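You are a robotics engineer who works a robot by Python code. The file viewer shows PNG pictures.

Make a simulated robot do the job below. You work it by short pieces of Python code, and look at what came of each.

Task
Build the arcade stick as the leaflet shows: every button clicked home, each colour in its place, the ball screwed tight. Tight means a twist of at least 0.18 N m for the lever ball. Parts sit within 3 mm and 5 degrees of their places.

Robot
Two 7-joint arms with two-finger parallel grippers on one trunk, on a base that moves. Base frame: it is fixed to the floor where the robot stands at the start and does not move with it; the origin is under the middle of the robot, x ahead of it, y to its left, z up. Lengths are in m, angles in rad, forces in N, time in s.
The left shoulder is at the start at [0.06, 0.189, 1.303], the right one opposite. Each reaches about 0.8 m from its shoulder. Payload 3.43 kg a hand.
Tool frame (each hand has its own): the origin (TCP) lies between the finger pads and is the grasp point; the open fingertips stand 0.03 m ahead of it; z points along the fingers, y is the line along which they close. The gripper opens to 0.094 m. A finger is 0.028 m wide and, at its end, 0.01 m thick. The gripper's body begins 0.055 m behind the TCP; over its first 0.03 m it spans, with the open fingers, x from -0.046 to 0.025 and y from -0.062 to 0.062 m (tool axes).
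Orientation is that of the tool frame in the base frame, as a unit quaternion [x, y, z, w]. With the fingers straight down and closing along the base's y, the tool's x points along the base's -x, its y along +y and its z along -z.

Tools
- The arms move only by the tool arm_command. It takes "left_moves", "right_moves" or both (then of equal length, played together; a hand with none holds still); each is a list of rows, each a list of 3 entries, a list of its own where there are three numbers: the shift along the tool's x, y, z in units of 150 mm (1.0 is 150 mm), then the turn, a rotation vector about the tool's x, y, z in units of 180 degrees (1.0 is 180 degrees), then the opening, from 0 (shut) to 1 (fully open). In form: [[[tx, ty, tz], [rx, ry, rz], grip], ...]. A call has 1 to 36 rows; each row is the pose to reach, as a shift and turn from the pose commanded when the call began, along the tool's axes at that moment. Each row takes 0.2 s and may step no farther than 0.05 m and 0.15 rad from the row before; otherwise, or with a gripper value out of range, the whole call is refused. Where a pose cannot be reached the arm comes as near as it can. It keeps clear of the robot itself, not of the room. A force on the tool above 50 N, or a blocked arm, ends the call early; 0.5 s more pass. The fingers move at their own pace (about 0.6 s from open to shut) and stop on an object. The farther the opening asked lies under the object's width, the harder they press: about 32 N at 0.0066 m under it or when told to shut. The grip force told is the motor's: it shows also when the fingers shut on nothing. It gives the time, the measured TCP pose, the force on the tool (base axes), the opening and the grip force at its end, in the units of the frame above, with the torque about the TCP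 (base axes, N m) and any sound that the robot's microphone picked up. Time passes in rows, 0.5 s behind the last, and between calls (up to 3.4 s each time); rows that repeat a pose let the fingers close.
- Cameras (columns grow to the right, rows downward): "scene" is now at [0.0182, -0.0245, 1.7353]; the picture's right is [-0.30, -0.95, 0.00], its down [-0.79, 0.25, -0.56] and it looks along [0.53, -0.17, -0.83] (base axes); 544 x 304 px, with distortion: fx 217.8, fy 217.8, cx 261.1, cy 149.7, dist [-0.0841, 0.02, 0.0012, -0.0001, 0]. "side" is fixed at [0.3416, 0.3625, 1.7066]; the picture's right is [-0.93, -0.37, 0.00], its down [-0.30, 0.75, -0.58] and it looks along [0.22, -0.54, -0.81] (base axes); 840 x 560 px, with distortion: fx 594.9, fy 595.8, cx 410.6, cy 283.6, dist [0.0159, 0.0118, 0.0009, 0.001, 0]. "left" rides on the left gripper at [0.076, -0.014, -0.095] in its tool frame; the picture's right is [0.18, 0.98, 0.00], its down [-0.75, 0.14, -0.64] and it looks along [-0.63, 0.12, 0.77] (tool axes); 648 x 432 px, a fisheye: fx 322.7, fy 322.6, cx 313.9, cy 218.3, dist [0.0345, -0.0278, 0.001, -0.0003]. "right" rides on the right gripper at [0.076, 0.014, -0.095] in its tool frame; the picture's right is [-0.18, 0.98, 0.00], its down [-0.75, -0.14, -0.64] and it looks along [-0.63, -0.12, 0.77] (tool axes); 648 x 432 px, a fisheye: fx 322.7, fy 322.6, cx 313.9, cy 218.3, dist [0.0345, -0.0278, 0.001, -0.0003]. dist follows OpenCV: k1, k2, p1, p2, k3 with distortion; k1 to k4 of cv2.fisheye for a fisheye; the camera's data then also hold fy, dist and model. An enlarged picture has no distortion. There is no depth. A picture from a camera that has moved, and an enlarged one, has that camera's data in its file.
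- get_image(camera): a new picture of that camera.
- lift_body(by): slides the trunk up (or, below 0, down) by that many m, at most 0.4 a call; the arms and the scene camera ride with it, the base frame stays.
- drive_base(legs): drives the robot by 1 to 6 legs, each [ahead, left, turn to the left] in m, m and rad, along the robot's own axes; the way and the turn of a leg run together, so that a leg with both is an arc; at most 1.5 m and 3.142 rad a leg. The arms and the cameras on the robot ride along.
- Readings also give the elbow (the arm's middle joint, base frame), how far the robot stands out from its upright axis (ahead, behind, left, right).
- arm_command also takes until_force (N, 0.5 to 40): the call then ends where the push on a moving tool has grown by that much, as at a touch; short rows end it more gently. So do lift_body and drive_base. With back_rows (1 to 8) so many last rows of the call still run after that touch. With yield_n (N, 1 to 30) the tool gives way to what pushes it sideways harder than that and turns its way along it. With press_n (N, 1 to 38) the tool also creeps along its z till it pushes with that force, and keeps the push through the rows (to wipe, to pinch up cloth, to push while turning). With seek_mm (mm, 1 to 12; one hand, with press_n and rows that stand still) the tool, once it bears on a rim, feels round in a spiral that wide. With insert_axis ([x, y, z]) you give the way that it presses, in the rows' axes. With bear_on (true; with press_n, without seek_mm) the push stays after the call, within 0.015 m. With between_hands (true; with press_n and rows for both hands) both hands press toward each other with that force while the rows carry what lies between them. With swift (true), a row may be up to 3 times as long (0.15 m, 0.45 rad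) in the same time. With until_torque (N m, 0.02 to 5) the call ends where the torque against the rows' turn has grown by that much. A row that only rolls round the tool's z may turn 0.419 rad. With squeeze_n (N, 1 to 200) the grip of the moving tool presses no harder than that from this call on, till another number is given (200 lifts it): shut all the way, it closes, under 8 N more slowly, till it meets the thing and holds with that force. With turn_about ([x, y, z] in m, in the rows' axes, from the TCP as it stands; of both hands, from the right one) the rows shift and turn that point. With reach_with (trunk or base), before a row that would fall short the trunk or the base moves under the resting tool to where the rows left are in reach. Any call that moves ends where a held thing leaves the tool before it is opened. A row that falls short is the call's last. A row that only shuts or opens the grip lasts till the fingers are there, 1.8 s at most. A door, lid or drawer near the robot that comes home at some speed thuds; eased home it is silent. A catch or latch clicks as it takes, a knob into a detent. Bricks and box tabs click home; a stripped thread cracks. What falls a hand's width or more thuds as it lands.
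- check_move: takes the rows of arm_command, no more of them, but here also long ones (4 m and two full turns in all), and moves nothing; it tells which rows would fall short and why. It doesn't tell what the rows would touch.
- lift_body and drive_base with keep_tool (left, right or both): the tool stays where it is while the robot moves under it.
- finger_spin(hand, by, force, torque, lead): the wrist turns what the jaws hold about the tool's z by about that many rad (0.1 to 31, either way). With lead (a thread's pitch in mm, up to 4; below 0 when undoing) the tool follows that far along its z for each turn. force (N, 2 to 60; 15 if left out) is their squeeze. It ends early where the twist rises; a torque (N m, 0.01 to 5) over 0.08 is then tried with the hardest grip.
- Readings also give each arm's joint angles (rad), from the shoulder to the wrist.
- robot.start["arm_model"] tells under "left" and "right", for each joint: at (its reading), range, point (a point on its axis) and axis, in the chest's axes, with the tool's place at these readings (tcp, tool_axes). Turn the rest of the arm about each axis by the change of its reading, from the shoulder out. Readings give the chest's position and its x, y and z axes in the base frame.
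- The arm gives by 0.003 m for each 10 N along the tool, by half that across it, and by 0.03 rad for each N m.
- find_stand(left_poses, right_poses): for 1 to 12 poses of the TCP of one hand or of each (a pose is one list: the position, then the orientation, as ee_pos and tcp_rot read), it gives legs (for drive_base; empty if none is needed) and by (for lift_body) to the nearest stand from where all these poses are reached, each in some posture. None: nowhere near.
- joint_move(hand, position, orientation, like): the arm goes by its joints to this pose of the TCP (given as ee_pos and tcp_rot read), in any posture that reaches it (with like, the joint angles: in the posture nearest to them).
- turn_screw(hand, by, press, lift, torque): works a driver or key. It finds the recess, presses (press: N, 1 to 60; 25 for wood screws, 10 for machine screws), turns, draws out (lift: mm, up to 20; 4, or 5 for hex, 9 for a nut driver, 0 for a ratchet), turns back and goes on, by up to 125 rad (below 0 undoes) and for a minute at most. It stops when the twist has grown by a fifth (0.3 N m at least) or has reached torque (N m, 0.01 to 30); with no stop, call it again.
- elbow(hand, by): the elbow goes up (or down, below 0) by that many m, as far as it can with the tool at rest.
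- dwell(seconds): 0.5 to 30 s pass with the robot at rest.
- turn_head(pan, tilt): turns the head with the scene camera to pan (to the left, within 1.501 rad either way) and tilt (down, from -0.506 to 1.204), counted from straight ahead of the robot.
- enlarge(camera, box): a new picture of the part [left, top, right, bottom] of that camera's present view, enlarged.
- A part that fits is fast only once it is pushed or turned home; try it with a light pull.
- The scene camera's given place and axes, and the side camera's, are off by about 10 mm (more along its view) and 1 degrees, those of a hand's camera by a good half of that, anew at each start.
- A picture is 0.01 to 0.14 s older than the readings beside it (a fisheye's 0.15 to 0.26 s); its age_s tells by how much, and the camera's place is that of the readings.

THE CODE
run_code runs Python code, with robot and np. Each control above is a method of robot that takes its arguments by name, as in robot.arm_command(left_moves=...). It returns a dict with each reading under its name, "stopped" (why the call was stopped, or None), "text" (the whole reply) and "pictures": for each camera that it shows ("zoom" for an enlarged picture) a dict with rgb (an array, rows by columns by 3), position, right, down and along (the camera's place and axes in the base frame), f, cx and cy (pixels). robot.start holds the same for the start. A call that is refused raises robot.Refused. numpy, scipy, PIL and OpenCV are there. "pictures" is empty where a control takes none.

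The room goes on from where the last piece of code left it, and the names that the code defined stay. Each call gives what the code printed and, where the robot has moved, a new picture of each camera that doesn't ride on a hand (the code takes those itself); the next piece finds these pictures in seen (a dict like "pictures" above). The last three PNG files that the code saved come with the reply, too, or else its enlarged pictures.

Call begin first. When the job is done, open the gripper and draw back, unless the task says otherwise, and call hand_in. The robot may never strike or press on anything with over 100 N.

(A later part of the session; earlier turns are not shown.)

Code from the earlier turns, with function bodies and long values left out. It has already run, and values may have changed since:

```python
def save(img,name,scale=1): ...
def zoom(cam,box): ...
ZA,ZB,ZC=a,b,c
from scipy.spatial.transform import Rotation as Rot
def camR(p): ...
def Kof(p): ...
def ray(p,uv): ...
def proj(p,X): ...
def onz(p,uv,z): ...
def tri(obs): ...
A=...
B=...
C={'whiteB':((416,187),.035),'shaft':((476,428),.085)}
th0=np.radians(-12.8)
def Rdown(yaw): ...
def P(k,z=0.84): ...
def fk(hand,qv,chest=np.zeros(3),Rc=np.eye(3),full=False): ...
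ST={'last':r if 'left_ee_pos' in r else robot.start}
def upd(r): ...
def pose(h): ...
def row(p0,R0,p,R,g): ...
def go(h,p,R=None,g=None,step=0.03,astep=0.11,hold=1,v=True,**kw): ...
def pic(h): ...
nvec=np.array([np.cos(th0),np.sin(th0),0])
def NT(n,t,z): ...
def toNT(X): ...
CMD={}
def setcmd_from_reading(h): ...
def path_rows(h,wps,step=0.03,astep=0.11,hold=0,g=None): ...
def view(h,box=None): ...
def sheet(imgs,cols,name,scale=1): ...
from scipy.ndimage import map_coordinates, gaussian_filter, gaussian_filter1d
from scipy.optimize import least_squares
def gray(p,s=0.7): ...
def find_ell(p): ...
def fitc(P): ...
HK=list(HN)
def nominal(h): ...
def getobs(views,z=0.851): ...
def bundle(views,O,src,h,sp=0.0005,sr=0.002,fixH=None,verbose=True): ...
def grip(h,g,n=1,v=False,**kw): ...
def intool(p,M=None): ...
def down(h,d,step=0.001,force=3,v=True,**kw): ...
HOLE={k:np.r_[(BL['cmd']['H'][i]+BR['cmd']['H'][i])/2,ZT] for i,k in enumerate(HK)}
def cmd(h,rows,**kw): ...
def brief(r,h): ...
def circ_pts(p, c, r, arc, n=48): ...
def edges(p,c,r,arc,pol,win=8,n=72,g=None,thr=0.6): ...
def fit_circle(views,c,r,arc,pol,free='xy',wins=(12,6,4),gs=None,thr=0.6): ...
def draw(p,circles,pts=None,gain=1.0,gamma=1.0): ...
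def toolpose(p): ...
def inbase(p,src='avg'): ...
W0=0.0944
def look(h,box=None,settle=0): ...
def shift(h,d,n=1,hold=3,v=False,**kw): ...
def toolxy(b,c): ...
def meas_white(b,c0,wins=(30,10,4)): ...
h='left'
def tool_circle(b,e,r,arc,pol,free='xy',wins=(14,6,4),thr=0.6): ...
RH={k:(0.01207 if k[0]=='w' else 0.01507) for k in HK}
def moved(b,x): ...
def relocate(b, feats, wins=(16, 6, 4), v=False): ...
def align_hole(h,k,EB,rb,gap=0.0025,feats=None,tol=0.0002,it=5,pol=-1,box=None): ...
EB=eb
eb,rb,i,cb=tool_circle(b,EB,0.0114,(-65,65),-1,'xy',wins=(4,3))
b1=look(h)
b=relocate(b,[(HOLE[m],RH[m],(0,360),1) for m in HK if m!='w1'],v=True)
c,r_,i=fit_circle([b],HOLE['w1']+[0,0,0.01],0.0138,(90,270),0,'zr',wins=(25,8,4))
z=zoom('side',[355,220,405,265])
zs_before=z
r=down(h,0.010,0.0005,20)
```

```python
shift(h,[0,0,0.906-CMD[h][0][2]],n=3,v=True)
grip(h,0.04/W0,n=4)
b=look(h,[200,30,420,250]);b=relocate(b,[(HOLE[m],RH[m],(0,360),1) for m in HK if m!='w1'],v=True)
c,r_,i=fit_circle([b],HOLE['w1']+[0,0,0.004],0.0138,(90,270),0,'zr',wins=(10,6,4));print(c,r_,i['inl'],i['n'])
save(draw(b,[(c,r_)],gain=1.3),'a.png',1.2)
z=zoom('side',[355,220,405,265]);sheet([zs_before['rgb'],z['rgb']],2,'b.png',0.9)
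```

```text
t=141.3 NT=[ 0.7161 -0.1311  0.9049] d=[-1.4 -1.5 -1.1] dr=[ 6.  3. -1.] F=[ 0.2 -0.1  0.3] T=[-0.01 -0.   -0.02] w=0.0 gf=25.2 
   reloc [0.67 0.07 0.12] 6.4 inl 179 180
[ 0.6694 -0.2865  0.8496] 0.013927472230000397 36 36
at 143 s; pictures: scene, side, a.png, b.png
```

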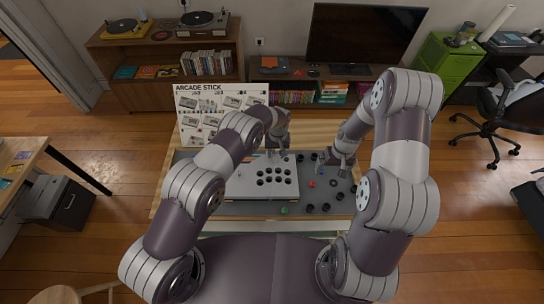

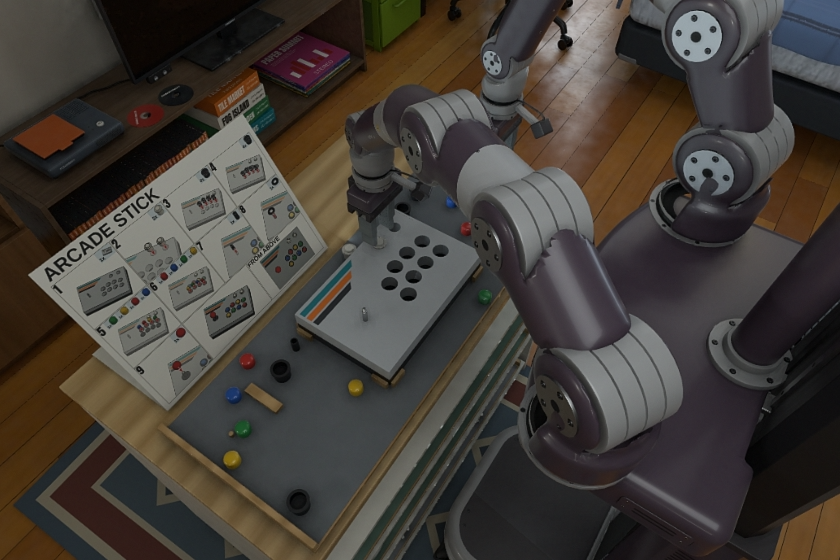

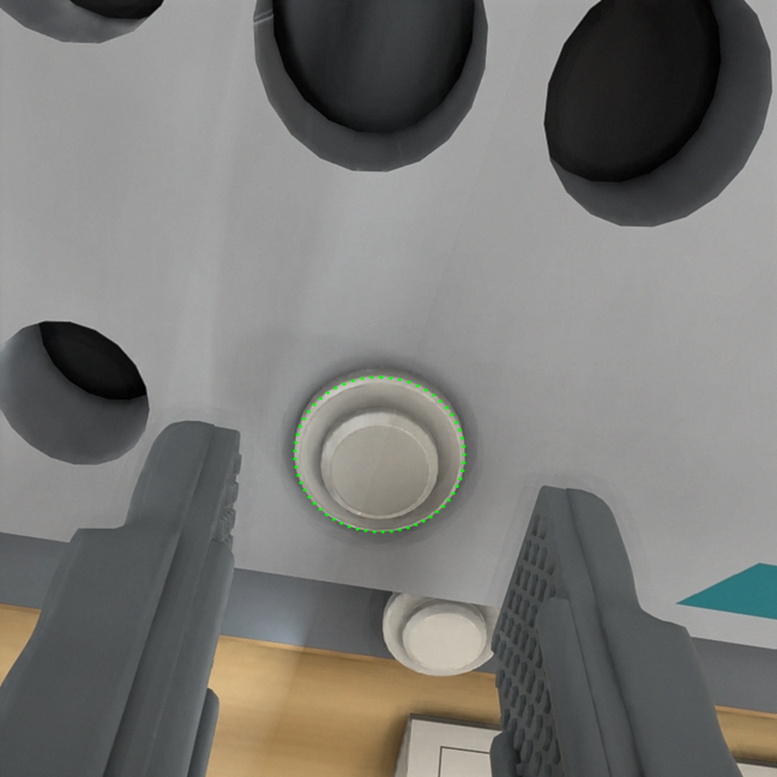

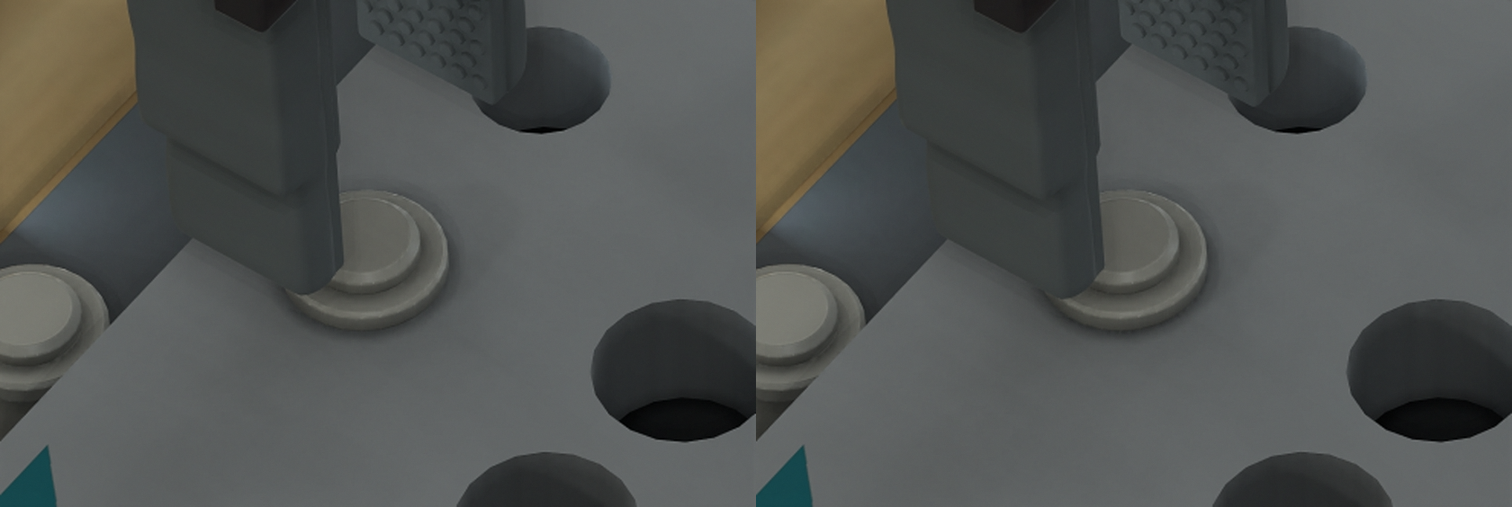

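```python
def travel(h,p,R=None,zs=0.95,g=None,hold=4,v=True):
    p=np.array(p,float);p0,R0=CMD[h];R=R0 if R is None else R
    zs=max(zs,p[2]);wps=[]
    if p0[2]<zs-0.002: wps.append((np.array([p0[0],p0[1],zs]),R0))
    wps.append((np.array([p[0],p[1],zs]),R))
    if p[2]<zs-0.002:
        if zs-p[2]>0.02: wps.append((p+[0,0,0.012],R))
        wps.append((p,R))
    if g is not None and p0[2]<zs-0.002:
        r=cmd(h,path_rows(h,wps[:1]));wps=wps[1:]
        assert not r['stopped'],r['stopped']
    rows=path_rows(h,wps,step=0.035,astep=0.13,hold=hold,g=g)
    if len(rows)>36:
        r=go(h,*wps[0],g=g,hold=0,v=False) if len(wps)==1 else None
        for w in wps[:-1]: r=go(h,*w,g=g,hold=0,v=False);assert not r['stopped'],r['stopped']
        r=go(h,*wps[-1],g=g,hold=hold,v=False)
    else: r=cmd(h,rows)
    if v: brief(r,h)
    assert not r['stopped'],r['stopped']
    return r
travel('left',NT(0.55,0.22,0.84),Rdown(th0),g=0.0)
r=down('left',0.02,0.0006,3)
brief(upd(robot.dwell(seconds=0.5)),'left')
travel('left',NT(0.53,0.27,0.96),Rdown(th0),g=0.6)
h='right';CMD[h]=(pose(h)[0],Rdown(th0))
travel(h,NT(0.765,-0.10,0.92),Rdown(th0),g=0.05/W0)
b=look(h,[220,30,440,250]);b=relocate(b,[(HOLE[m],RH[m],(0,360),1) for m in HK if m!='w1'],v=True)
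save(draw(b,[(NT(0.76,-0.10,0.819),0.0139)],gain=1.3),'a.png',1.3)
```

```text
t=148.0 NT=[0.5475 0.2204 0.8394] d=[-2.5  0.4 -0.6] dr=[ 4.  0. -1.] F=[ 0.8 -0.4  0.7] T=[ 0.   -0.01  0.03] w=0.0 gf=10.3 
t=154.0 NT=[0.549  0.2178 0.8249] d=[-1.  -2.2  0. ] dr=[ 2. -2. -1.] F=[0.8 0.1 1.4] T=[0.02 0.   0.02] w=0.0 gf=10.3 stopped in row 28 (left hand): touch
t=154.6 NT=[0.549  0.2178 0.8249] d=[-1.  -2.2  0. ] dr=[ 2. -2.  1.] F=[ 0.5 -1.2  1.6] T=[-0.03 -0.02 -0.02] w=0.0 gf=9.7 
t=157.2 NT=[0.5299 0.2706 0.961 ] d=[-0.1  0.6  1. ] dr=[ 0.  0. -1.] F=[ 0.8  0.6 -0.4] T=[-0.02 -0.01 -0.03] w=0.0561 gf=0.0 
t=160.3 NT=[ 0.766  -0.0987  0.9218] d=[1.  1.3 1.8] dr=[ 0.  0. -1.] F=[-0.7  0.5 -0.2] T=[-0.   -0.04  0.  ] w=0.0497 gf=0.0 
Traceback (most recent call last):
  File "code32", line 28, in <module>
    b=look(h,[220,30,440,250]);b=relocate(b,[(HOLE[m],RH[m],(0,360),1) for m in HK if m!='w1'],v=True)
                                 ~~~~~~~~^^^^^^^^^^^^^^^^^^^^^^^^^^^^^^^^^^^^^^^^^^^^^^^^^^^^^^^^^^^^^
  File "code27", line 16, in relocate
    s=least_squares(res,x,loss='cauchy',f_scale=0.15 if w<10 else 0.4,x_scale=1e-3);x=s.x
  File "code27", line 15, in res
    return np.r_[np.concatenate([np.linalg.norm(np.atleast_2d(onz(q,e,f[0][2]))[:,:2]-f[0][:2],axis=1)-f[1] for f,e in zip(feats,E) if len(e)])*1000,x[:3]*1000*0.05,x[3]*1000*0.03]
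                 ~~~~~~~~~~~~~~^^^^^^^^^^^^^^^^^^^^^^^^^^^^^^^^^^^^^^^^^^^^^^^^^^^^^^^^^^^^^^^^^^^^^^^^^^^^^^^^^^^^^^^^^^^^^^^^^^^^^^^^^^^^^^^^
ValueError: need at least one array to concatenate
at 160 s; pictures: scene, side, 201_zoom.png
```

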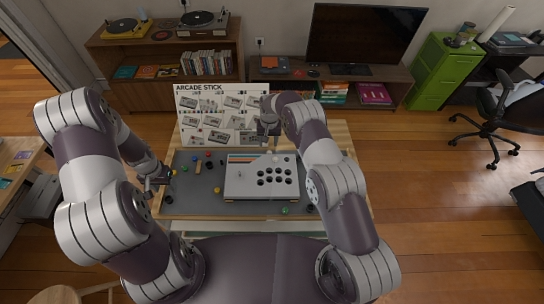

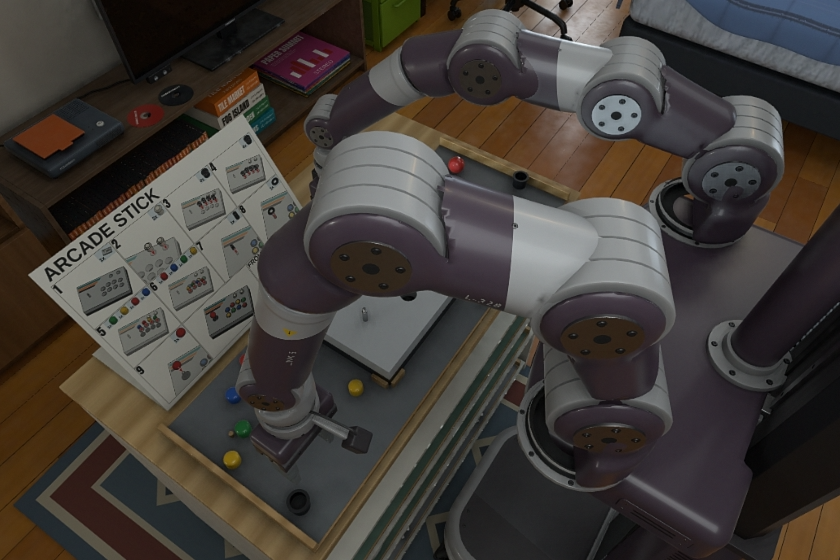

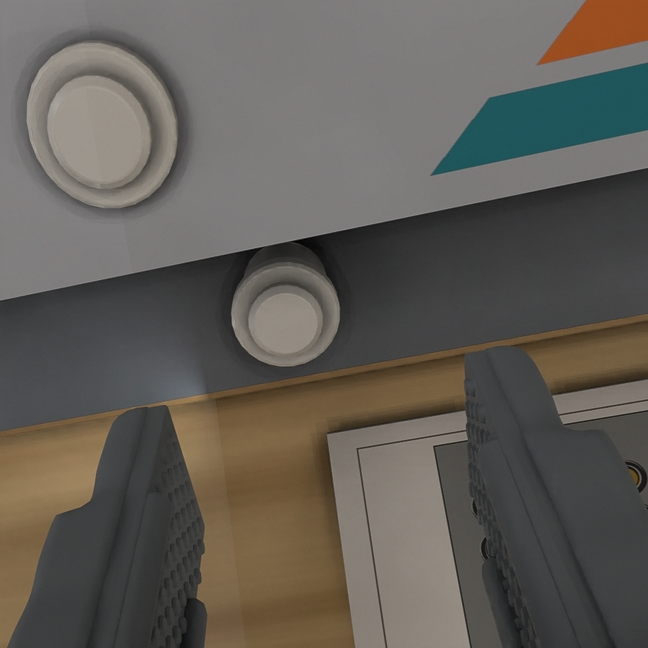

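```python
ZM=0.795;RW=0.01393
def mW(b,c,wins=(20,8,4)):
    c,r,i=fit_circle([b],c,RW,(80,280),-1,'xy',wins=wins)
    c,r,i=fit_circle([b],c,RW,(80,280),-1,'xyz',wins=(4,4))
    return c,r,i
c=onz(b,(286,314),0.819);c,r_,i=mW(b,c);print(toNT(c),i['inl'],i['n'])
def servo(h,c,meas,dz,tol=0.0003,it=4,box=None,ztol=0.0012):
    # puts the measured centre at tool (0,0,dz)
    for k in range(it):
        b=look(h,box);c,r_,i=meas(b,c);e=toolxy(b,c)
        print('  servo',toNT(c),np.round(e*1000,2),i['inl'],i['n'])
        assert i['inl']>0.55*i['n'] and i['n']>12,'poor fit'
        d=c-(b['P0']+b['R0'].apply([0,0,dz]))
        assert np.linalg.norm(d)<0.03,'far'
        if abs(d[2])<ztol: d[2]=0
        if (np.hypot(*e[:2])<tol and d[2]==0) or k==it-1: break
        r=shift(h,d,n=1+int(np.linalg.norm(d)/0.007),hold=3,until_force=8) if abs(d[2])>0.004 else shift(h,d,hold=3)
        assert not r['stopped'],r['stopped']
    return b,c,e
go(h,[c[0],c[1],0.89],hold=4)
b,c,e=servo(h,c,mW,0.06,it=2)
im0=draw(b,[(c,RW)],gain=1.3)
b,c,e=servo(h,c,mW,0.04,it=3)
sheet([im0,draw(b,[(c,RW)],gain=1.3)],2,'a.png')
```

```text
[ 0.7716 -0.1067  0.8175] 40 40
t=161.6 NT=[ 0.7723 -0.1064  0.8911] d=[0.6 0.3 1.1] dr=[ 0.  0. -1.] F=[0.4 1.1 0.2] T=[ 0.01  0.   -0.01] w=0.0497 gf=0.0 
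  servo [ 0.7704 -0.107   0.8173] [ 1.85 -0.01 73.59] 40 40
  servo [ 0.7707 -0.1074  0.8159] [-0.24 -0.61 59.04] 40 40
  servo [ 0.7707 -0.1074  0.8159] [-0.26 -0.61 59.08] 40 40
  servo [ 0.7705 -0.106   0.8176] [ 0.63 -0.72 40.51] 40 40
  servo [ 0.7712 -0.1062  0.8171] [-0.34  0.57 40.11] 40 40
at 165 s; pictures: scene, side, a.png
```

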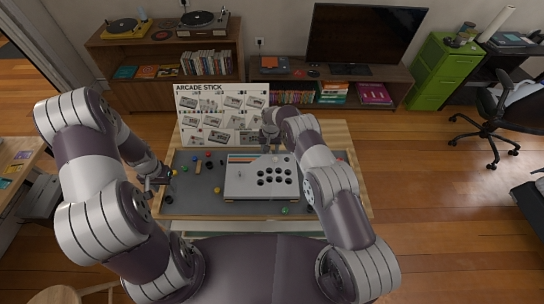

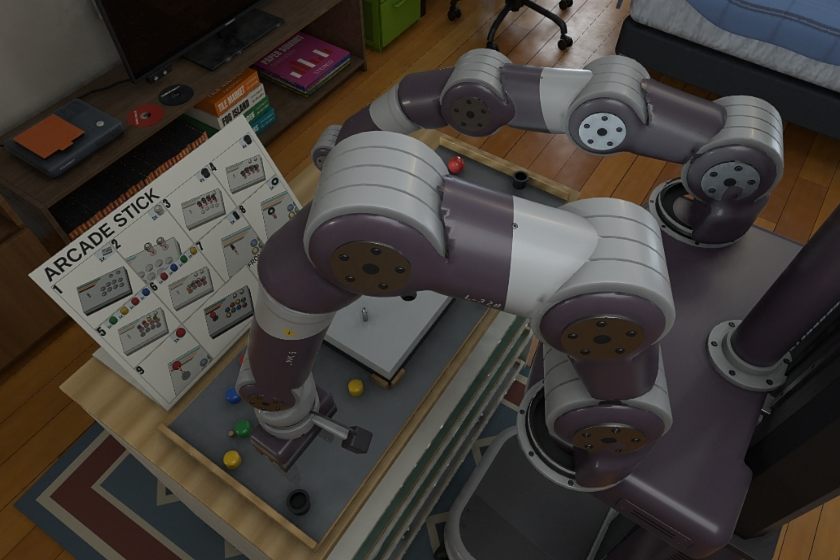

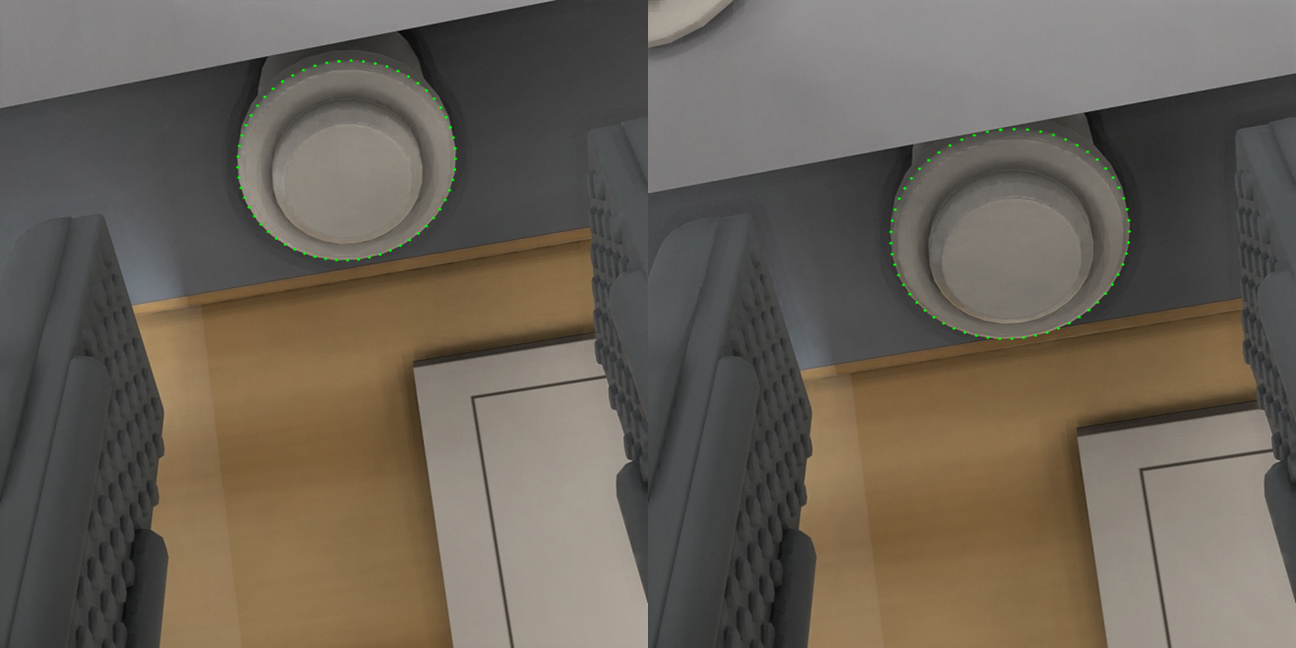

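```python
b,c,e=servo(h,c,mW,0.023,it=3,tol=0.0006)
E0=e.copy();im0=draw(b,[(c,RW)],gain=1.3)
grip(h,0.0,n=3,v=True,squeeze_n=20)
shift(h,[0,0,0.06],n=5,v=True)
b=look(h)
for dz in (0.020,0.0215,0.023,0.024):
    eb,rb,i,cb=tool_circle(b,np.array([E0[0],0,E0[2]+dz]),0.01173,(-70,70),-1,'xyr',wins=(20,8,4));print(dz,eb*1000,rb,i['inl'],i['n'])
ef,rf,i,cf=tool_circle(b,np.array([E0[0],0,E0[2]]),RW,(130,230),-1,'xy');print(ef*1000,i['inl'],i['n'])
sheet([im0,draw(b,[(cf,RW),(cb,rb)],gain=1.3)],2,'a.png')
```

```text
servo [ 0.7711 -0.1062  0.8171] [-0.32  0.57 40.08] 40 40
  servo [ 0.7699 -0.1067  0.8178] [-0.02 -0.44 22.93] 40 40
t=168.4 NT=[ 0.7691 -0.106   0.8409] d=[-0.6  1.4  0.7] dr=[-4. -0. -1.] F=[-0.7 -0.3  1.1] T=[-0.02 -0.01 -0.02] w=0.0267 gf=18.2 
t=170.1 NT=[ 0.7704 -0.1069  0.9003] d=[0.7 0.6 0.1] dr=[-4. -0. -1.] F=[ 0.1  0.1 -0.2] T=[-0.01 -0.   -0.01] w=0.0267 gf=17.9 
0.02 [ 0.4465  0.1865 42.9333] 0.011509846159212038 28 28
0.0215 [-0.3975  0.1196 44.4345] 0.011633469020868212 28 28
0.023 [-1.2528  0.0563 45.9357] 0.011765228541671186 28 28
0.024 [-1.8101  0.0121 46.9365] 0.011844485784417168 28 28
[ 1.5683 -0.9152 22.9356] 9 14
at 170 s; pictures: scene, side, a.png
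```

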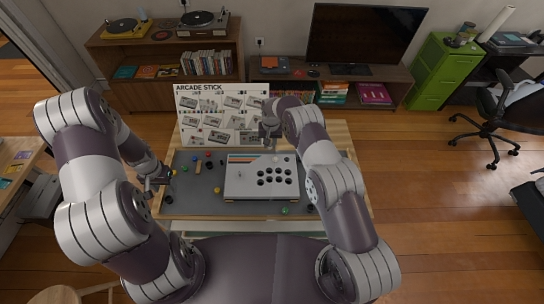

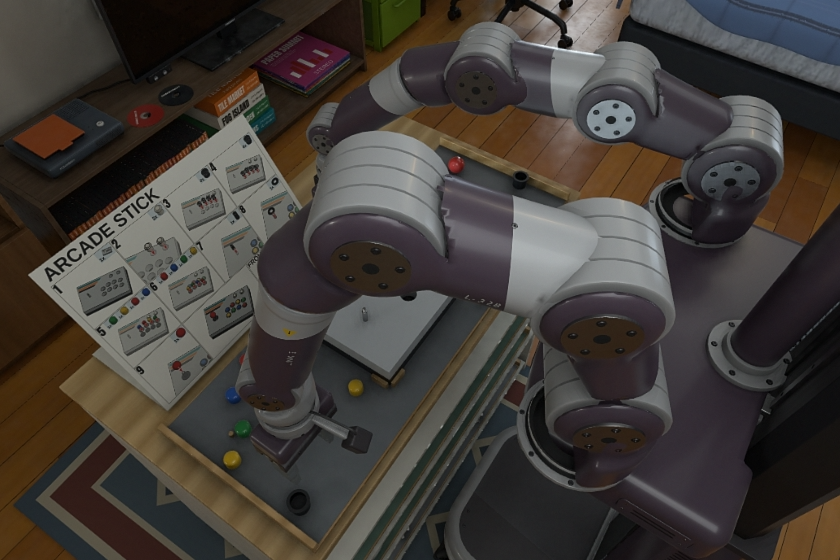

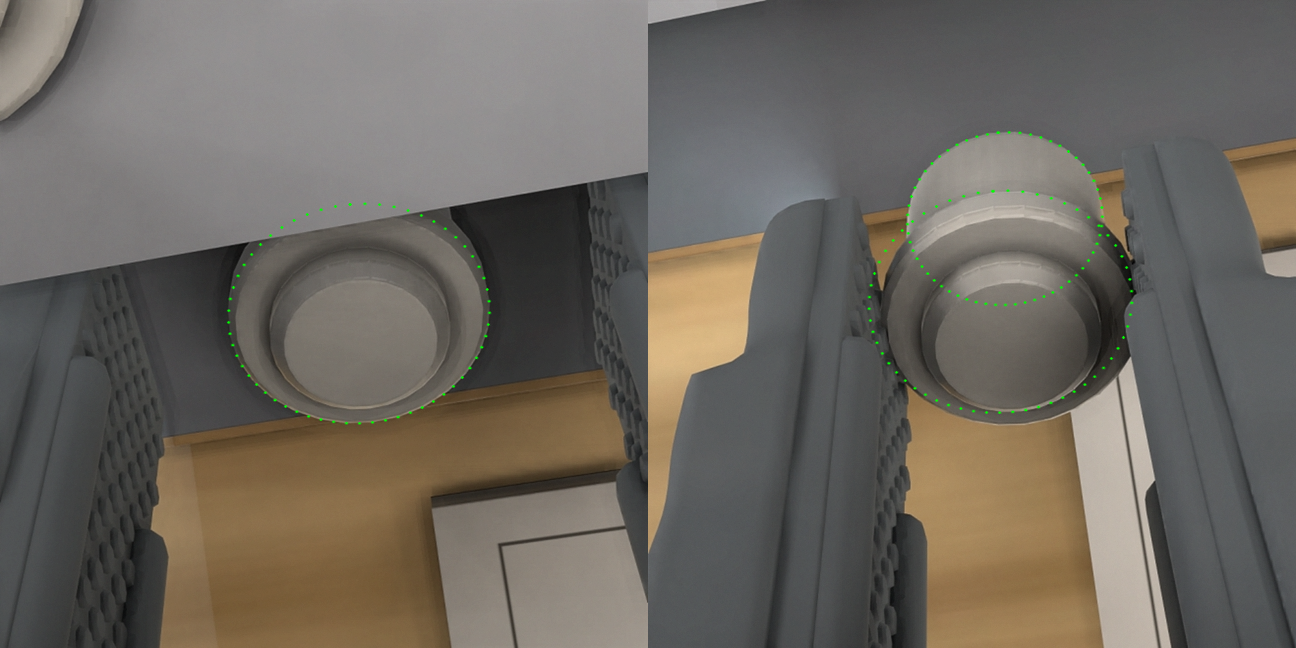

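```python
EB=np.array([-0.0001,0.0001,0.044])
def feats_for(k,filled):
    F=[]
    for m in HK:
        if m==k: continue
        if m not in filled: F.append((HOLE[m],RH[m],(0,360),1))
        elif m[0]=='w': pass
    return F
FILLED={'w1'}
def align_hole(h,k,EB,gap=0.004,tol=0.00025,it=5,box=None,feats=None):
    for j in range(it):
        b=look(h,box or ([200,30,420,250] if h=='left' else [220,30,440,250]))
        F=[(HOLE[k],RH[k],(-60,60),1)]+(feats if feats is not None else feats_for(k,FILLED))
        b=relocate(b,F,v=True)
        c,_,i=fit_circle([b],HOLE[k],RH[k],(-62,62),1,'xy',wins=(4,3))
        pb=b['P0']+b['R0'].apply(EB);d=c-pb;d[2]+=gap
        print('  err mm',np.round(toNT(d)*1000,2),'hole vs map',np.round(toNT(c-HOLE[k])*1000,2),i['inl'],i['n'],'F',ST['last'][h+'_ft_force'])
        if np.hypot(d[0],d[1])<tol and abs(d[2])<0.0012: break
        if j<it-1: shift(h,d*([1,1,1] if abs(d[2])>0.0012 else [0.8,0.8,0]),n=1+int(abs(d[2])/0.005),hold=3)
    return b,c,pb
travel(h,HOLE['w2']+[0,0,0.044+0.014],zs=0.92)
b,c,pb=align_hole(h,'w2',EB)
save(draw(b,[(c,RH['w2']),(pb,0.0116,(255,0,0))],gain=1.3),'a.png',1.3)
r=down(h,0.004+0.011,0.0008,5)
b=look(h,settle=0.5);brief(ST['last'],h);save(draw(b,[],gain=1.3),'b.png',1.0)
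```

```text
t=172.0 NT=[ 0.7156 -0.1797  0.9045] d=[-1.2  1.5  0.5] dr=[-4. -0. -1.] F=[ 0.7 -0.5  0.1] T=[ 0.02 -0.04 -0.01] w=0.0267 gf=17.8 
   reloc [ 0.89 -0.11  0.87] -4.9 inl 99 99
  err mm [ -0.51  -1.74 -11.2 ] hole vs map [-0.05  0.02  0.  ] 24 24 F [0.6, -0.6, 0.1]
   reloc [0.97 0.63 0.56] -4.8 inl 100 100
  err mm [-0.86  0.84  1.19] hole vs map [-0.05 -0.    0.  ] 24 24 F [0.2, -0.2, 0.8]
   reloc [0.45 0.44 1.32] -5.4 inl 100 102
  err mm [-0.46 -0.16  1.24] hole vs map [-0.05  0.01  0.  ] 22 22 F [-0.1, 0.6, -0.4]
   reloc [ 0.77  0.33 -0.07] -5.3 inl 100 100
  err mm [-0.41  0.26 -0.33] hole vs map [-0.06  0.    0.  ] 24 24 F [0.0, 1.0, -0.6]
   reloc [ 0.88  0.37 -0.13] -5.3 inl 100 100
  err mm [-0.51  0.23 -0.32] hole vs map [-0.05  0.01  0.  ] 24 24 F [-0.1, -0.6, -0.2]
t=180.2 NT=[ 0.7157 -0.1814  0.8785] d=[ 0.9  0.9 -0.5] dr=[-4. -0. -1.] F=[ 0.  -0.2  0.6] T=[ 0.01 -0.01  0.03] w=0.0267 gf=17.5 
t=180.7 NT=[ 0.7157 -0.1814  0.8785] d=[ 0.9  0.9 -0.5] dr=[-4. -0. -1.] F=[-0.3  0.2  0. ] T=[-0.04  0.03 -0.02] w=0.0267 gf=17.5
at 181 s; pictures: scene, side, a.png, b.png
```

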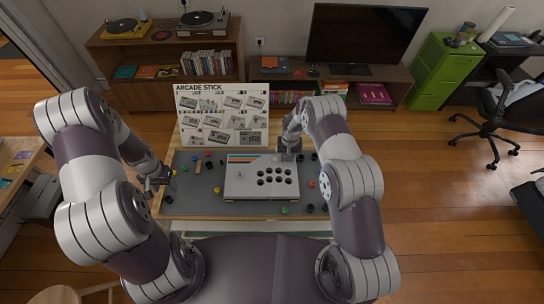

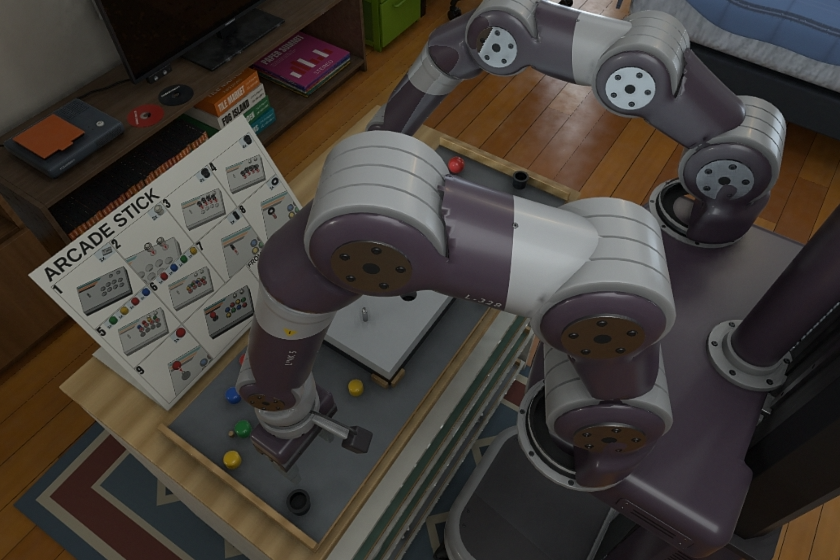

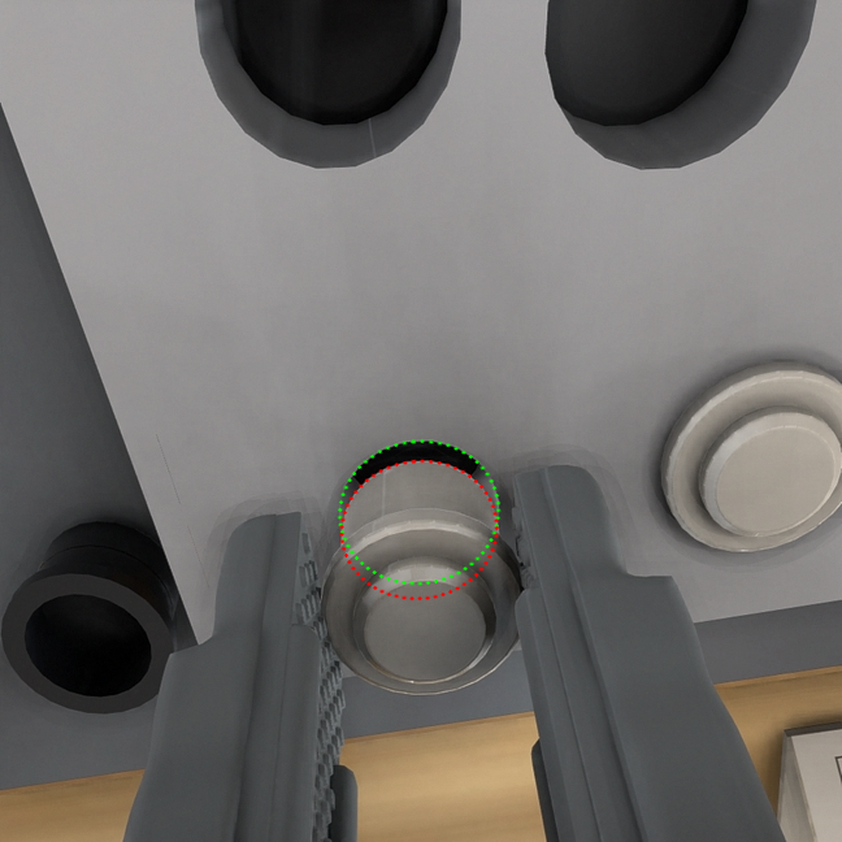

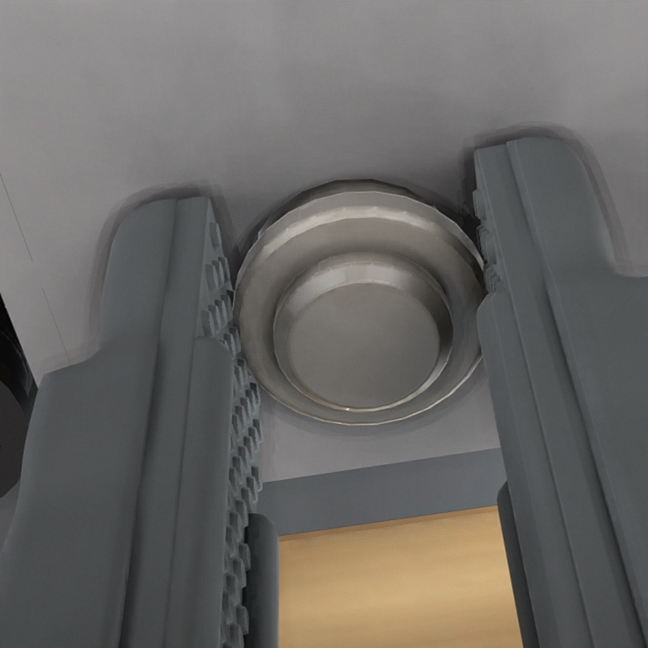

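```python
def heard(r): return [l for l in r['text'].split('\n') if l.startswith('heard')]
def press(h,ztop,F=18,rise=0.012,g=0.0,travel_=0.016):
    # ztop: expected height of the part's top
    z0=ztop+0.031
    shift(h,[0,0,z0+rise-CMD[h][0][2]],n=2,hold=0)
    grip(h,g,n=2)
    shift(h,[0,0,-(rise-0.004)],n=2,hold=1)
    r=down(h,travel_,0.0007,F)
    return r
grip(h,0.038/W0,n=2,v=True)
r=press(h,0.855)
shift(h,[0,0,0.906-CMD[h][0][2]],n=3,v=True)
grip(h,0.045/W0,n=4)
FILLED.add('w2')
b=look(h,[220,30,440,250]);b=relocate(b,feats_for(None,FILLED),v=True)
out=[]
for k in ('w1','w2'):
    c,r_,i=fit_circle([b],HOLE[k]+[0,0,0.004],0.0139,(90,270),0,'zr',wins=(10,6,4));print(k,c,r_,i['inl'],i['n']);out.append((c,r_))
save(draw(b,out,gain=1.3),'a.png',1.2)
```

```text
t=181.4 NT=[ 0.7146 -0.1825  0.8784] d=[-0.2 -0.3 -0.6] dr=[ 0. -2. -1.] F=[ 0.2 -0.2  0.8] T=[-0.01  0.04  0.04] w=0.0375 gf=0.0 
t=188.2 NT=[ 0.7159 -0.1812  0.885 ] d=[1.1 1.1 0. ] dr=[-2. -2. -1.] F=[ 1.4 -0.4  2.1] T=[-0.02 -0.07  0.  ] w=0.0 gf=0.0 stopped in row 16 (right hand): touch heard: snap
t=189.5 NT=[ 0.7145 -0.1829  0.905 ] d=[-0.3 -0.6 -1. ] dr=[-2. -2. -1.] F=[-0.4  0.  -0.2] T=[-0.02 -0.05  0.01] w=0.0 gf=0.1 
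   reloc [0.55 0.78 0.76] -4.3 inl 79 79
w1 [ 0.6694 -0.2865  0.8492] 0.014005930973696063 29 29
w2 [ 0.6588 -0.3355  0.8494] 0.013961314885574633 36 36
at 191 s; pictures: scene, side, a.png
```

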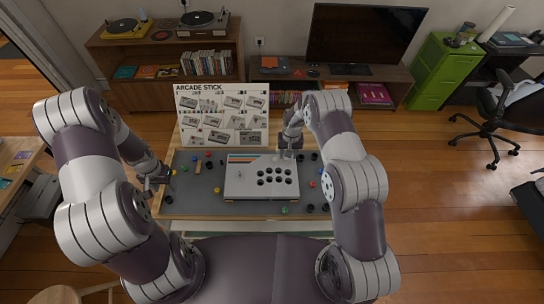

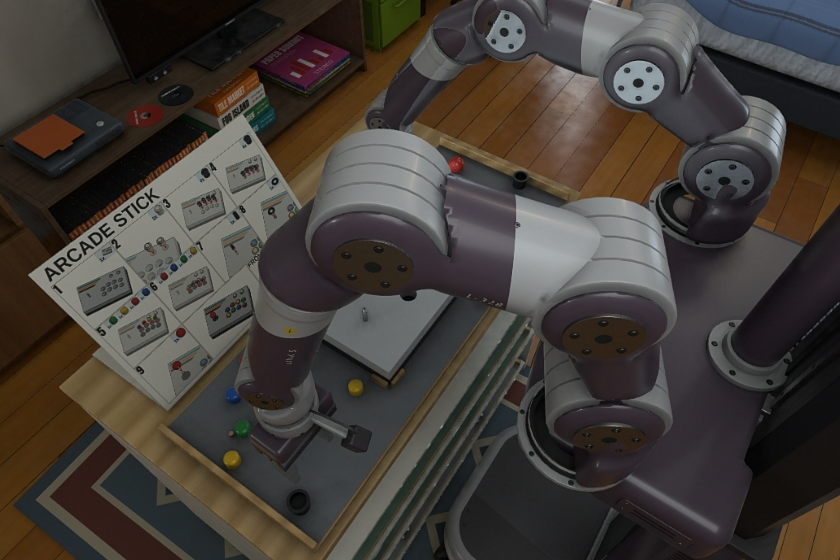

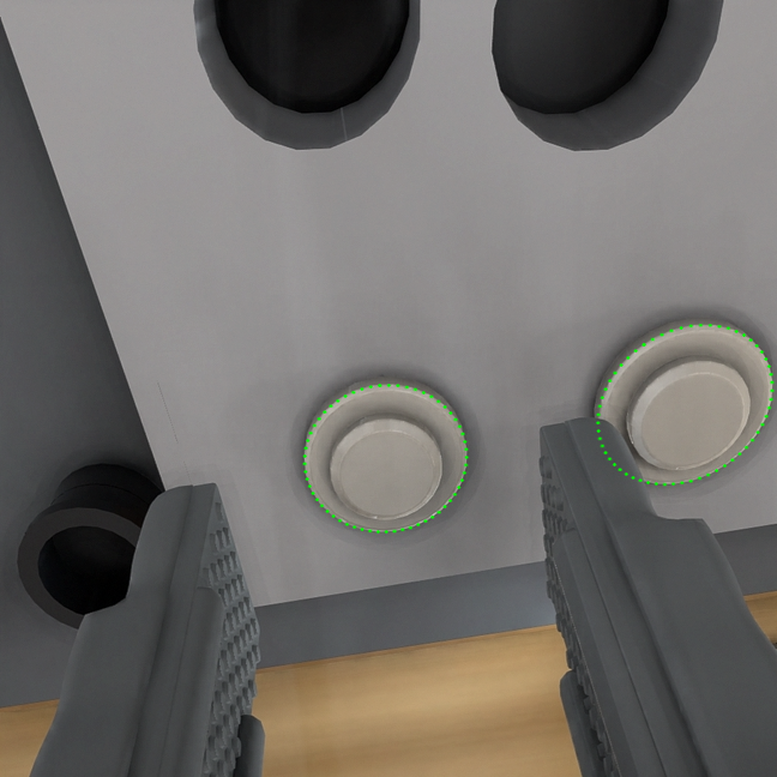

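```python
cpts={'w2':(595,107),'w1':(535,172),'b4':(705,163),'f4':(778,200),'b3':(645,208),'f3':(718,247),'b2':(597,263),'f2':(671,302),'b1':(576,330),'f1':(651,371)}
obs=[(ZC,np.array(v)/1.4,HOLE[k]) for k,v in cpts.items()]+[(ZB,np.array((763,447))/1.4,NT(0.5295,0.1925,0.8225)),(ZC,np.array((416,187))/1.4,NT(0.771,-0.1065,0.8225))]
def adj(Z,x):
    q=dict(Z);q['position']=Z['position']+x[:3];Rr_=Rot.from_rotvec(x[3:])
    for k in ('right','down','along'): q[k]=Rr_.apply(Z[k])
    return q
s=least_squares(lambda x:np.r_[np.concatenate([proj(adj(Z,x),X)-uv for Z,uv,X in obs]),x[:3]/0.012,x[3:]/0.02],np.zeros(6));XS=s.x;print(XS,np.round(s.fun,1))
PART={}
for Z,D in ((ZA,A),(ZB,B),(ZC,C)):
    for k,(uv,hh) in D.items():
        hh={0.03:0.028}.get(hh,hh)
        if k=='shaft': hh=0.085
        PART[k]=onz(adj(Z,XS),np.array(uv)/1.4,ZM+hh);print(k,toNT(PART[k]))
c=PART['hD']
VH=[]
travel(h,[c[0],c[1],0.885],Rdown(th0),zs=0.92,g=0.055/W0);VH.append(look(h,[240,70,400,230]))
go(h,[c[0],c[1],0.875],Rdown(th0-1.2),hold=5);VH.append(look(h,[240,70,400,230]))
go(h,[c[0],c[1],0.875],Rdown(th0+1.2),hold=5);VH.append(look(h,[240,70,400,230]))
sheet([draw(b,[(c,0.017)],gain=2,gamma=0.7) for b in VH],3,'a.png',0.8)
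```

```text
[-0.0037  0.0005 -0.0054 -0.0096 -0.009   0.0023] [ 0.2 -0.2 -0.3  0.1  0.2  0.   0.1  0.2  0.   0.3  0.1 -0.2  0.1 -0.2 -0.1  0.3 -0.5 -0.1 -0.4  0.3  0.4 -0.   0.2 -0.4 -0.3  0.  -0.5 -0.5 -0.4  0.1]
ball [ 0.7304 -0.4287  0.8125]
hA [ 0.5948 -0.4679  0.823 ]
hB [ 0.5608 -0.3989  0.823 ]
hC [ 0.5144 -0.3333  0.823 ]
hD [ 0.5105 -0.2673  0.823 ]
hE [ 0.7553 -0.3143  0.823 ]
hF [ 0.7471 -0.2511  0.823 ]
blueR [ 0.6812 -0.3365  0.813 ]
redR [ 0.6168 -0.2895  0.813 ]
greenR [ 0.5015 -0.1657  0.813 ]
washer [ 0.6288 -0.3869  0.797 ]
tblFR [ 0.4757 -0.5226  0.795 ]
redL [0.7654 0.1807 0.813 ]
blueL [0.7394 0.24   0.813 ]
greenL [0.6851 0.2729 0.813 ]
yelL [0.6642 0.3183 0.813 ]
yelM [0.5834 0.1145 0.813 ]
whiteF [0.5273 0.1947 0.83  ]
hG [0.7016 0.1653 0.823 ]
hH [0.5348 0.3098 0.823 ]
sleeve [0.7189 0.1114 0.823 ]
peg [0.6973 0.2897 0.805 ]
bar1 [0.7315 0.2151 0.805 ]
bar2 [0.6634 0.2146 0.805 ]
whiteB [ 0.7664 -0.1015  0.83  ]
shaft [0.6337 0.0184 0.88  ]
t=194.0 NT=[ 0.5098 -0.2688  0.8859] d=[-0.7 -1.6  0.9] dr=[6. 1. 1.] F=[-0.6 -0.2  0. ] T=[ 0.01 -0.02  0.03] w=0.0549 gf=0.0 
t=197.3 NT=[ 0.5117 -0.2666  0.8741] d=[ 1.2  0.7 -0.9] dr=[ 2. -5. -0.] F=[-0.4  0.3  0.3] T=[-0.01 -0.02 -0.03] w=0.0549 gf=0.2 
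t=202.8 NT=[ 0.5114 -0.267   0.8738] d=[ 0.9  0.2 -1.2] dr=[ 1. -4. -3.] F=[-0.6 -0.4 -0.5] T=[ 0.02 -0.03  0.01] w=0.0549 gf=0.0
at 203 s; pictures: scene, side, a.png
```

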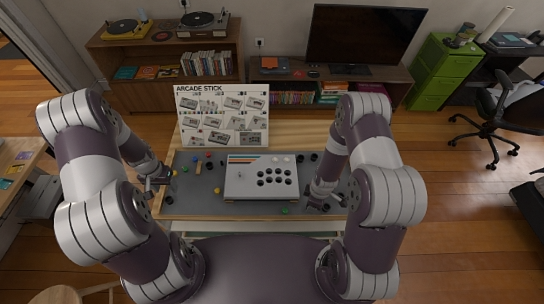

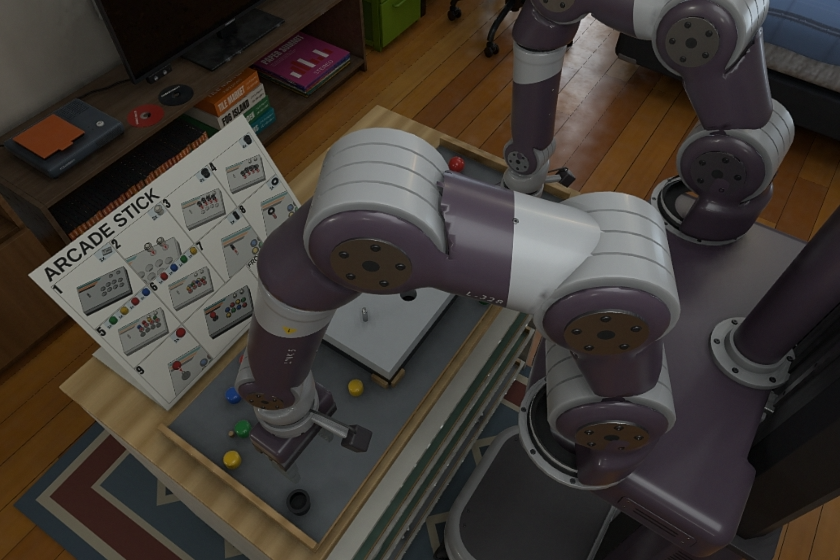

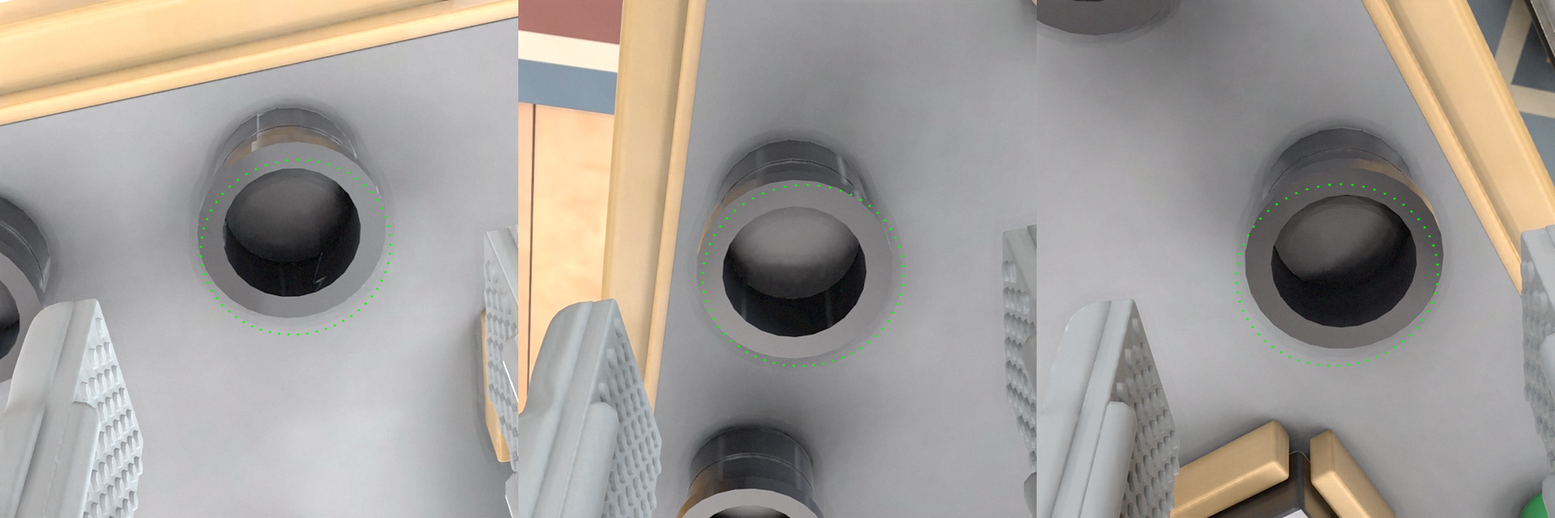

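```python
def gray(p,s=0.7): return gaussian_filter(60*np.log(p['rgb'].astype(float).mean(2)+12),s)
X,e=tri([(VH[0],np.array((292,232))/0.8),(VH[1],np.array((794-518.4,272))/0.8),(VH[2],np.array((1344-1036.8,261))/0.8)]);print(toNT(X),e)
out=[]
for b in VH:
    c1,r1,i1=fit_circle([b],X,0.0125,(0,360),1,'xyr',wins=(16,8,4))
    c2,r2,i2=fit_circle([b],c1,0.0172,(90,270),1,'r',wins=(10,4))
    c3,r3_,i3=fit_circle([b],[c1[0],c1[1],0.795],0.0145,(-60,60),1,'zr',wins=(14,6,4))
    print(toNT(c1),round(r1,5),i1['inl'],i1['n'],'outer',round(r2,5),i2['inl'],i2['n'],'bottom',c3[2],r3_,i3['inl'],i3['n'])
    out.append(draw(b,[(c1,r1),(c2,r2),(c3,r3_)],gain=2,gamma=0.7))
sheet(out,3,'a.png',0.8)
```

```text
[ 0.5088 -0.2677  0.8186] [np.float64(0.0003995822981342259), np.float64(0.0005562549121040694), np.float64(0.00027488405318806694)]
[ 0.5092 -0.2676  0.8186] 0.01253 68 71 outer 0.01714 36 36 bottom 0.7936571522325346 0.01449634209705554 22 23
[ 0.5094 -0.2685  0.8186] 0.01246 72 72 outer 0.0179 9 12 bottom 0.7953313348080194 0.014891281982621685 20 22
[ 0.5089 -0.2673  0.8186] 0.01246 72 72 outer 0.01701 36 36 bottom 0.7947872160220666 0.014773598363763154 23 23
at 203 s; pictures: a.png
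```

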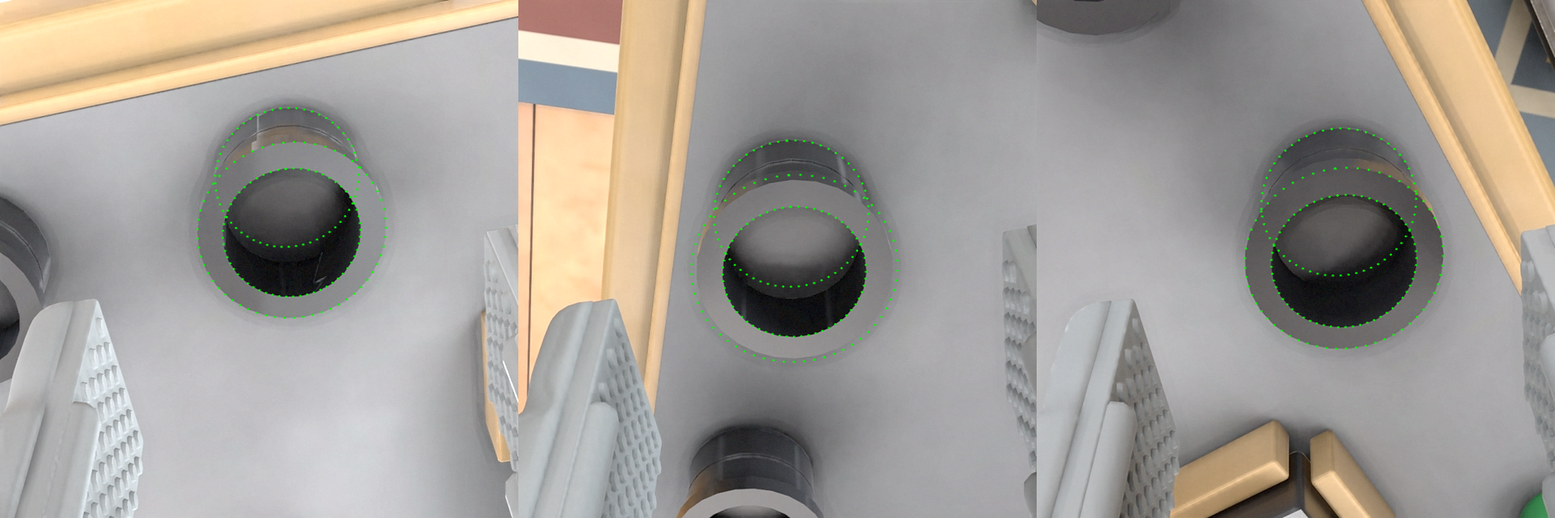

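```python
RI=0.01247;RO=0.01705;RB=0.01465;HH=0.024
def mH(b,c,wins=(22,8,4)):
    c,r,i=fit_circle([b],c,RI,(0,355),1,'xy',wins=wins)
    c,r,i=fit_circle([b],c,RI,(0,355),1,'xyz',wins=(5,4))
    return c,r,i
def pick_housing(h,key,yaw=0.0,op=0.052,dz=0.0235):
    c=PART[key].copy();c[2]=0.8186
    if key!='hD': c[:2]+=0*nvec[:2]
    travel(h,[c[0],c[1],c[2]+0.058],Rdown(th0+yaw),zs=0.92,g=op/W0,v=False)
    b=look(h,[240,70,400,230] if h=='right' else [215,70,375,230])
    c,r_,i=mH(b,c+0,wins=(40,14,6));print('  first',toNT(c),i['inl'],i['n']);assert i['inl']>55
    assert abs(c[2]-0.8186)<0.004
    d=c-(b['P0']+b['R0'].apply([0,0,0.042]));shift(h,d,n=3,hold=3)
    b,c,e=servo(h,c,mH,0.042,it=2,tol=0.0008,ztol=0.003)
    b,c,e=servo(h,c,mH,dz,it=4,tol=0.0006)
    im0=draw(b,[(c,RI)],gain=2,gamma=0.7)
    grip(h,0.0,n=3,v=True,squeeze_n=20)
    shift(h,[0,0,0.03],n=3)
    b=look(h);c=b['P0']+b['R0'].apply([e[0],0,e[2]]);c,r_,i=mH(b,c,wins=(10,5));ef=toolxy(b,c)
    eb,rb,ib,cb=tool_circle(b,ef+[0,0,HH],RB,(-55,55),1,'xy',wins=(10,5,4))
    print('  in hand top',np.round(ef*1000,2),i['inl'],i['n'],'bottom',np.round(eb*1000,2),ib['inl'],ib['n'])
    return ef,eb,[im0,draw(b,[(c,RI),(cb,RB)],gain=2,gamma=0.7)]
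go(h,CMD[h][0]+[0,0,0.02],Rdown(th0))
ef,eb,ims=pick_housing('right','hD')
sheet(ims,2,'a.png')
```

```text
t=205.5 NT=[ 0.5108 -0.2665  0.895 ] d=[0.4 0.7 0. ] dr=[ 2.  0. -1.] F=[-0.3 -0.7 -1. ] T=[0.01 0.01 0.01] w=0.0549 gf=0.1 
  first [ 0.5098 -0.2684  0.819 ] 71 71
  servo [ 0.5091 -0.2676  0.8192] [ 0.24 -0.18 42.06] 71 71
  servo [ 0.5091 -0.2676  0.8192] [ 0.24 -0.18 42.06] 71 71
  servo [ 0.5091 -0.2681  0.8191] [ 0.68 -0.24 23.51] 71 71
  servo [ 0.5091 -0.2682  0.8191] [ 0.64 -0.29 23.56] 71 71
  servo [ 0.509  -0.2679  0.819 ] [ 0.43  0.35 23.39] 71 71
t=215.3 NT=[ 0.51   -0.2682  0.8424] d=[ 2.1  0.5 -1. ] dr=[-4. -4. -1.] F=[-0.2  0.6  0.9] T=[-0.01  0.01 -0.04] w=0.0325 gf=18.5 
  in hand top [-0.1  -0.13 22.48] 71 71 bottom [-0.06  0.03 46.48] 22 22
at 217 s; pictures: scene, side, a.png
```

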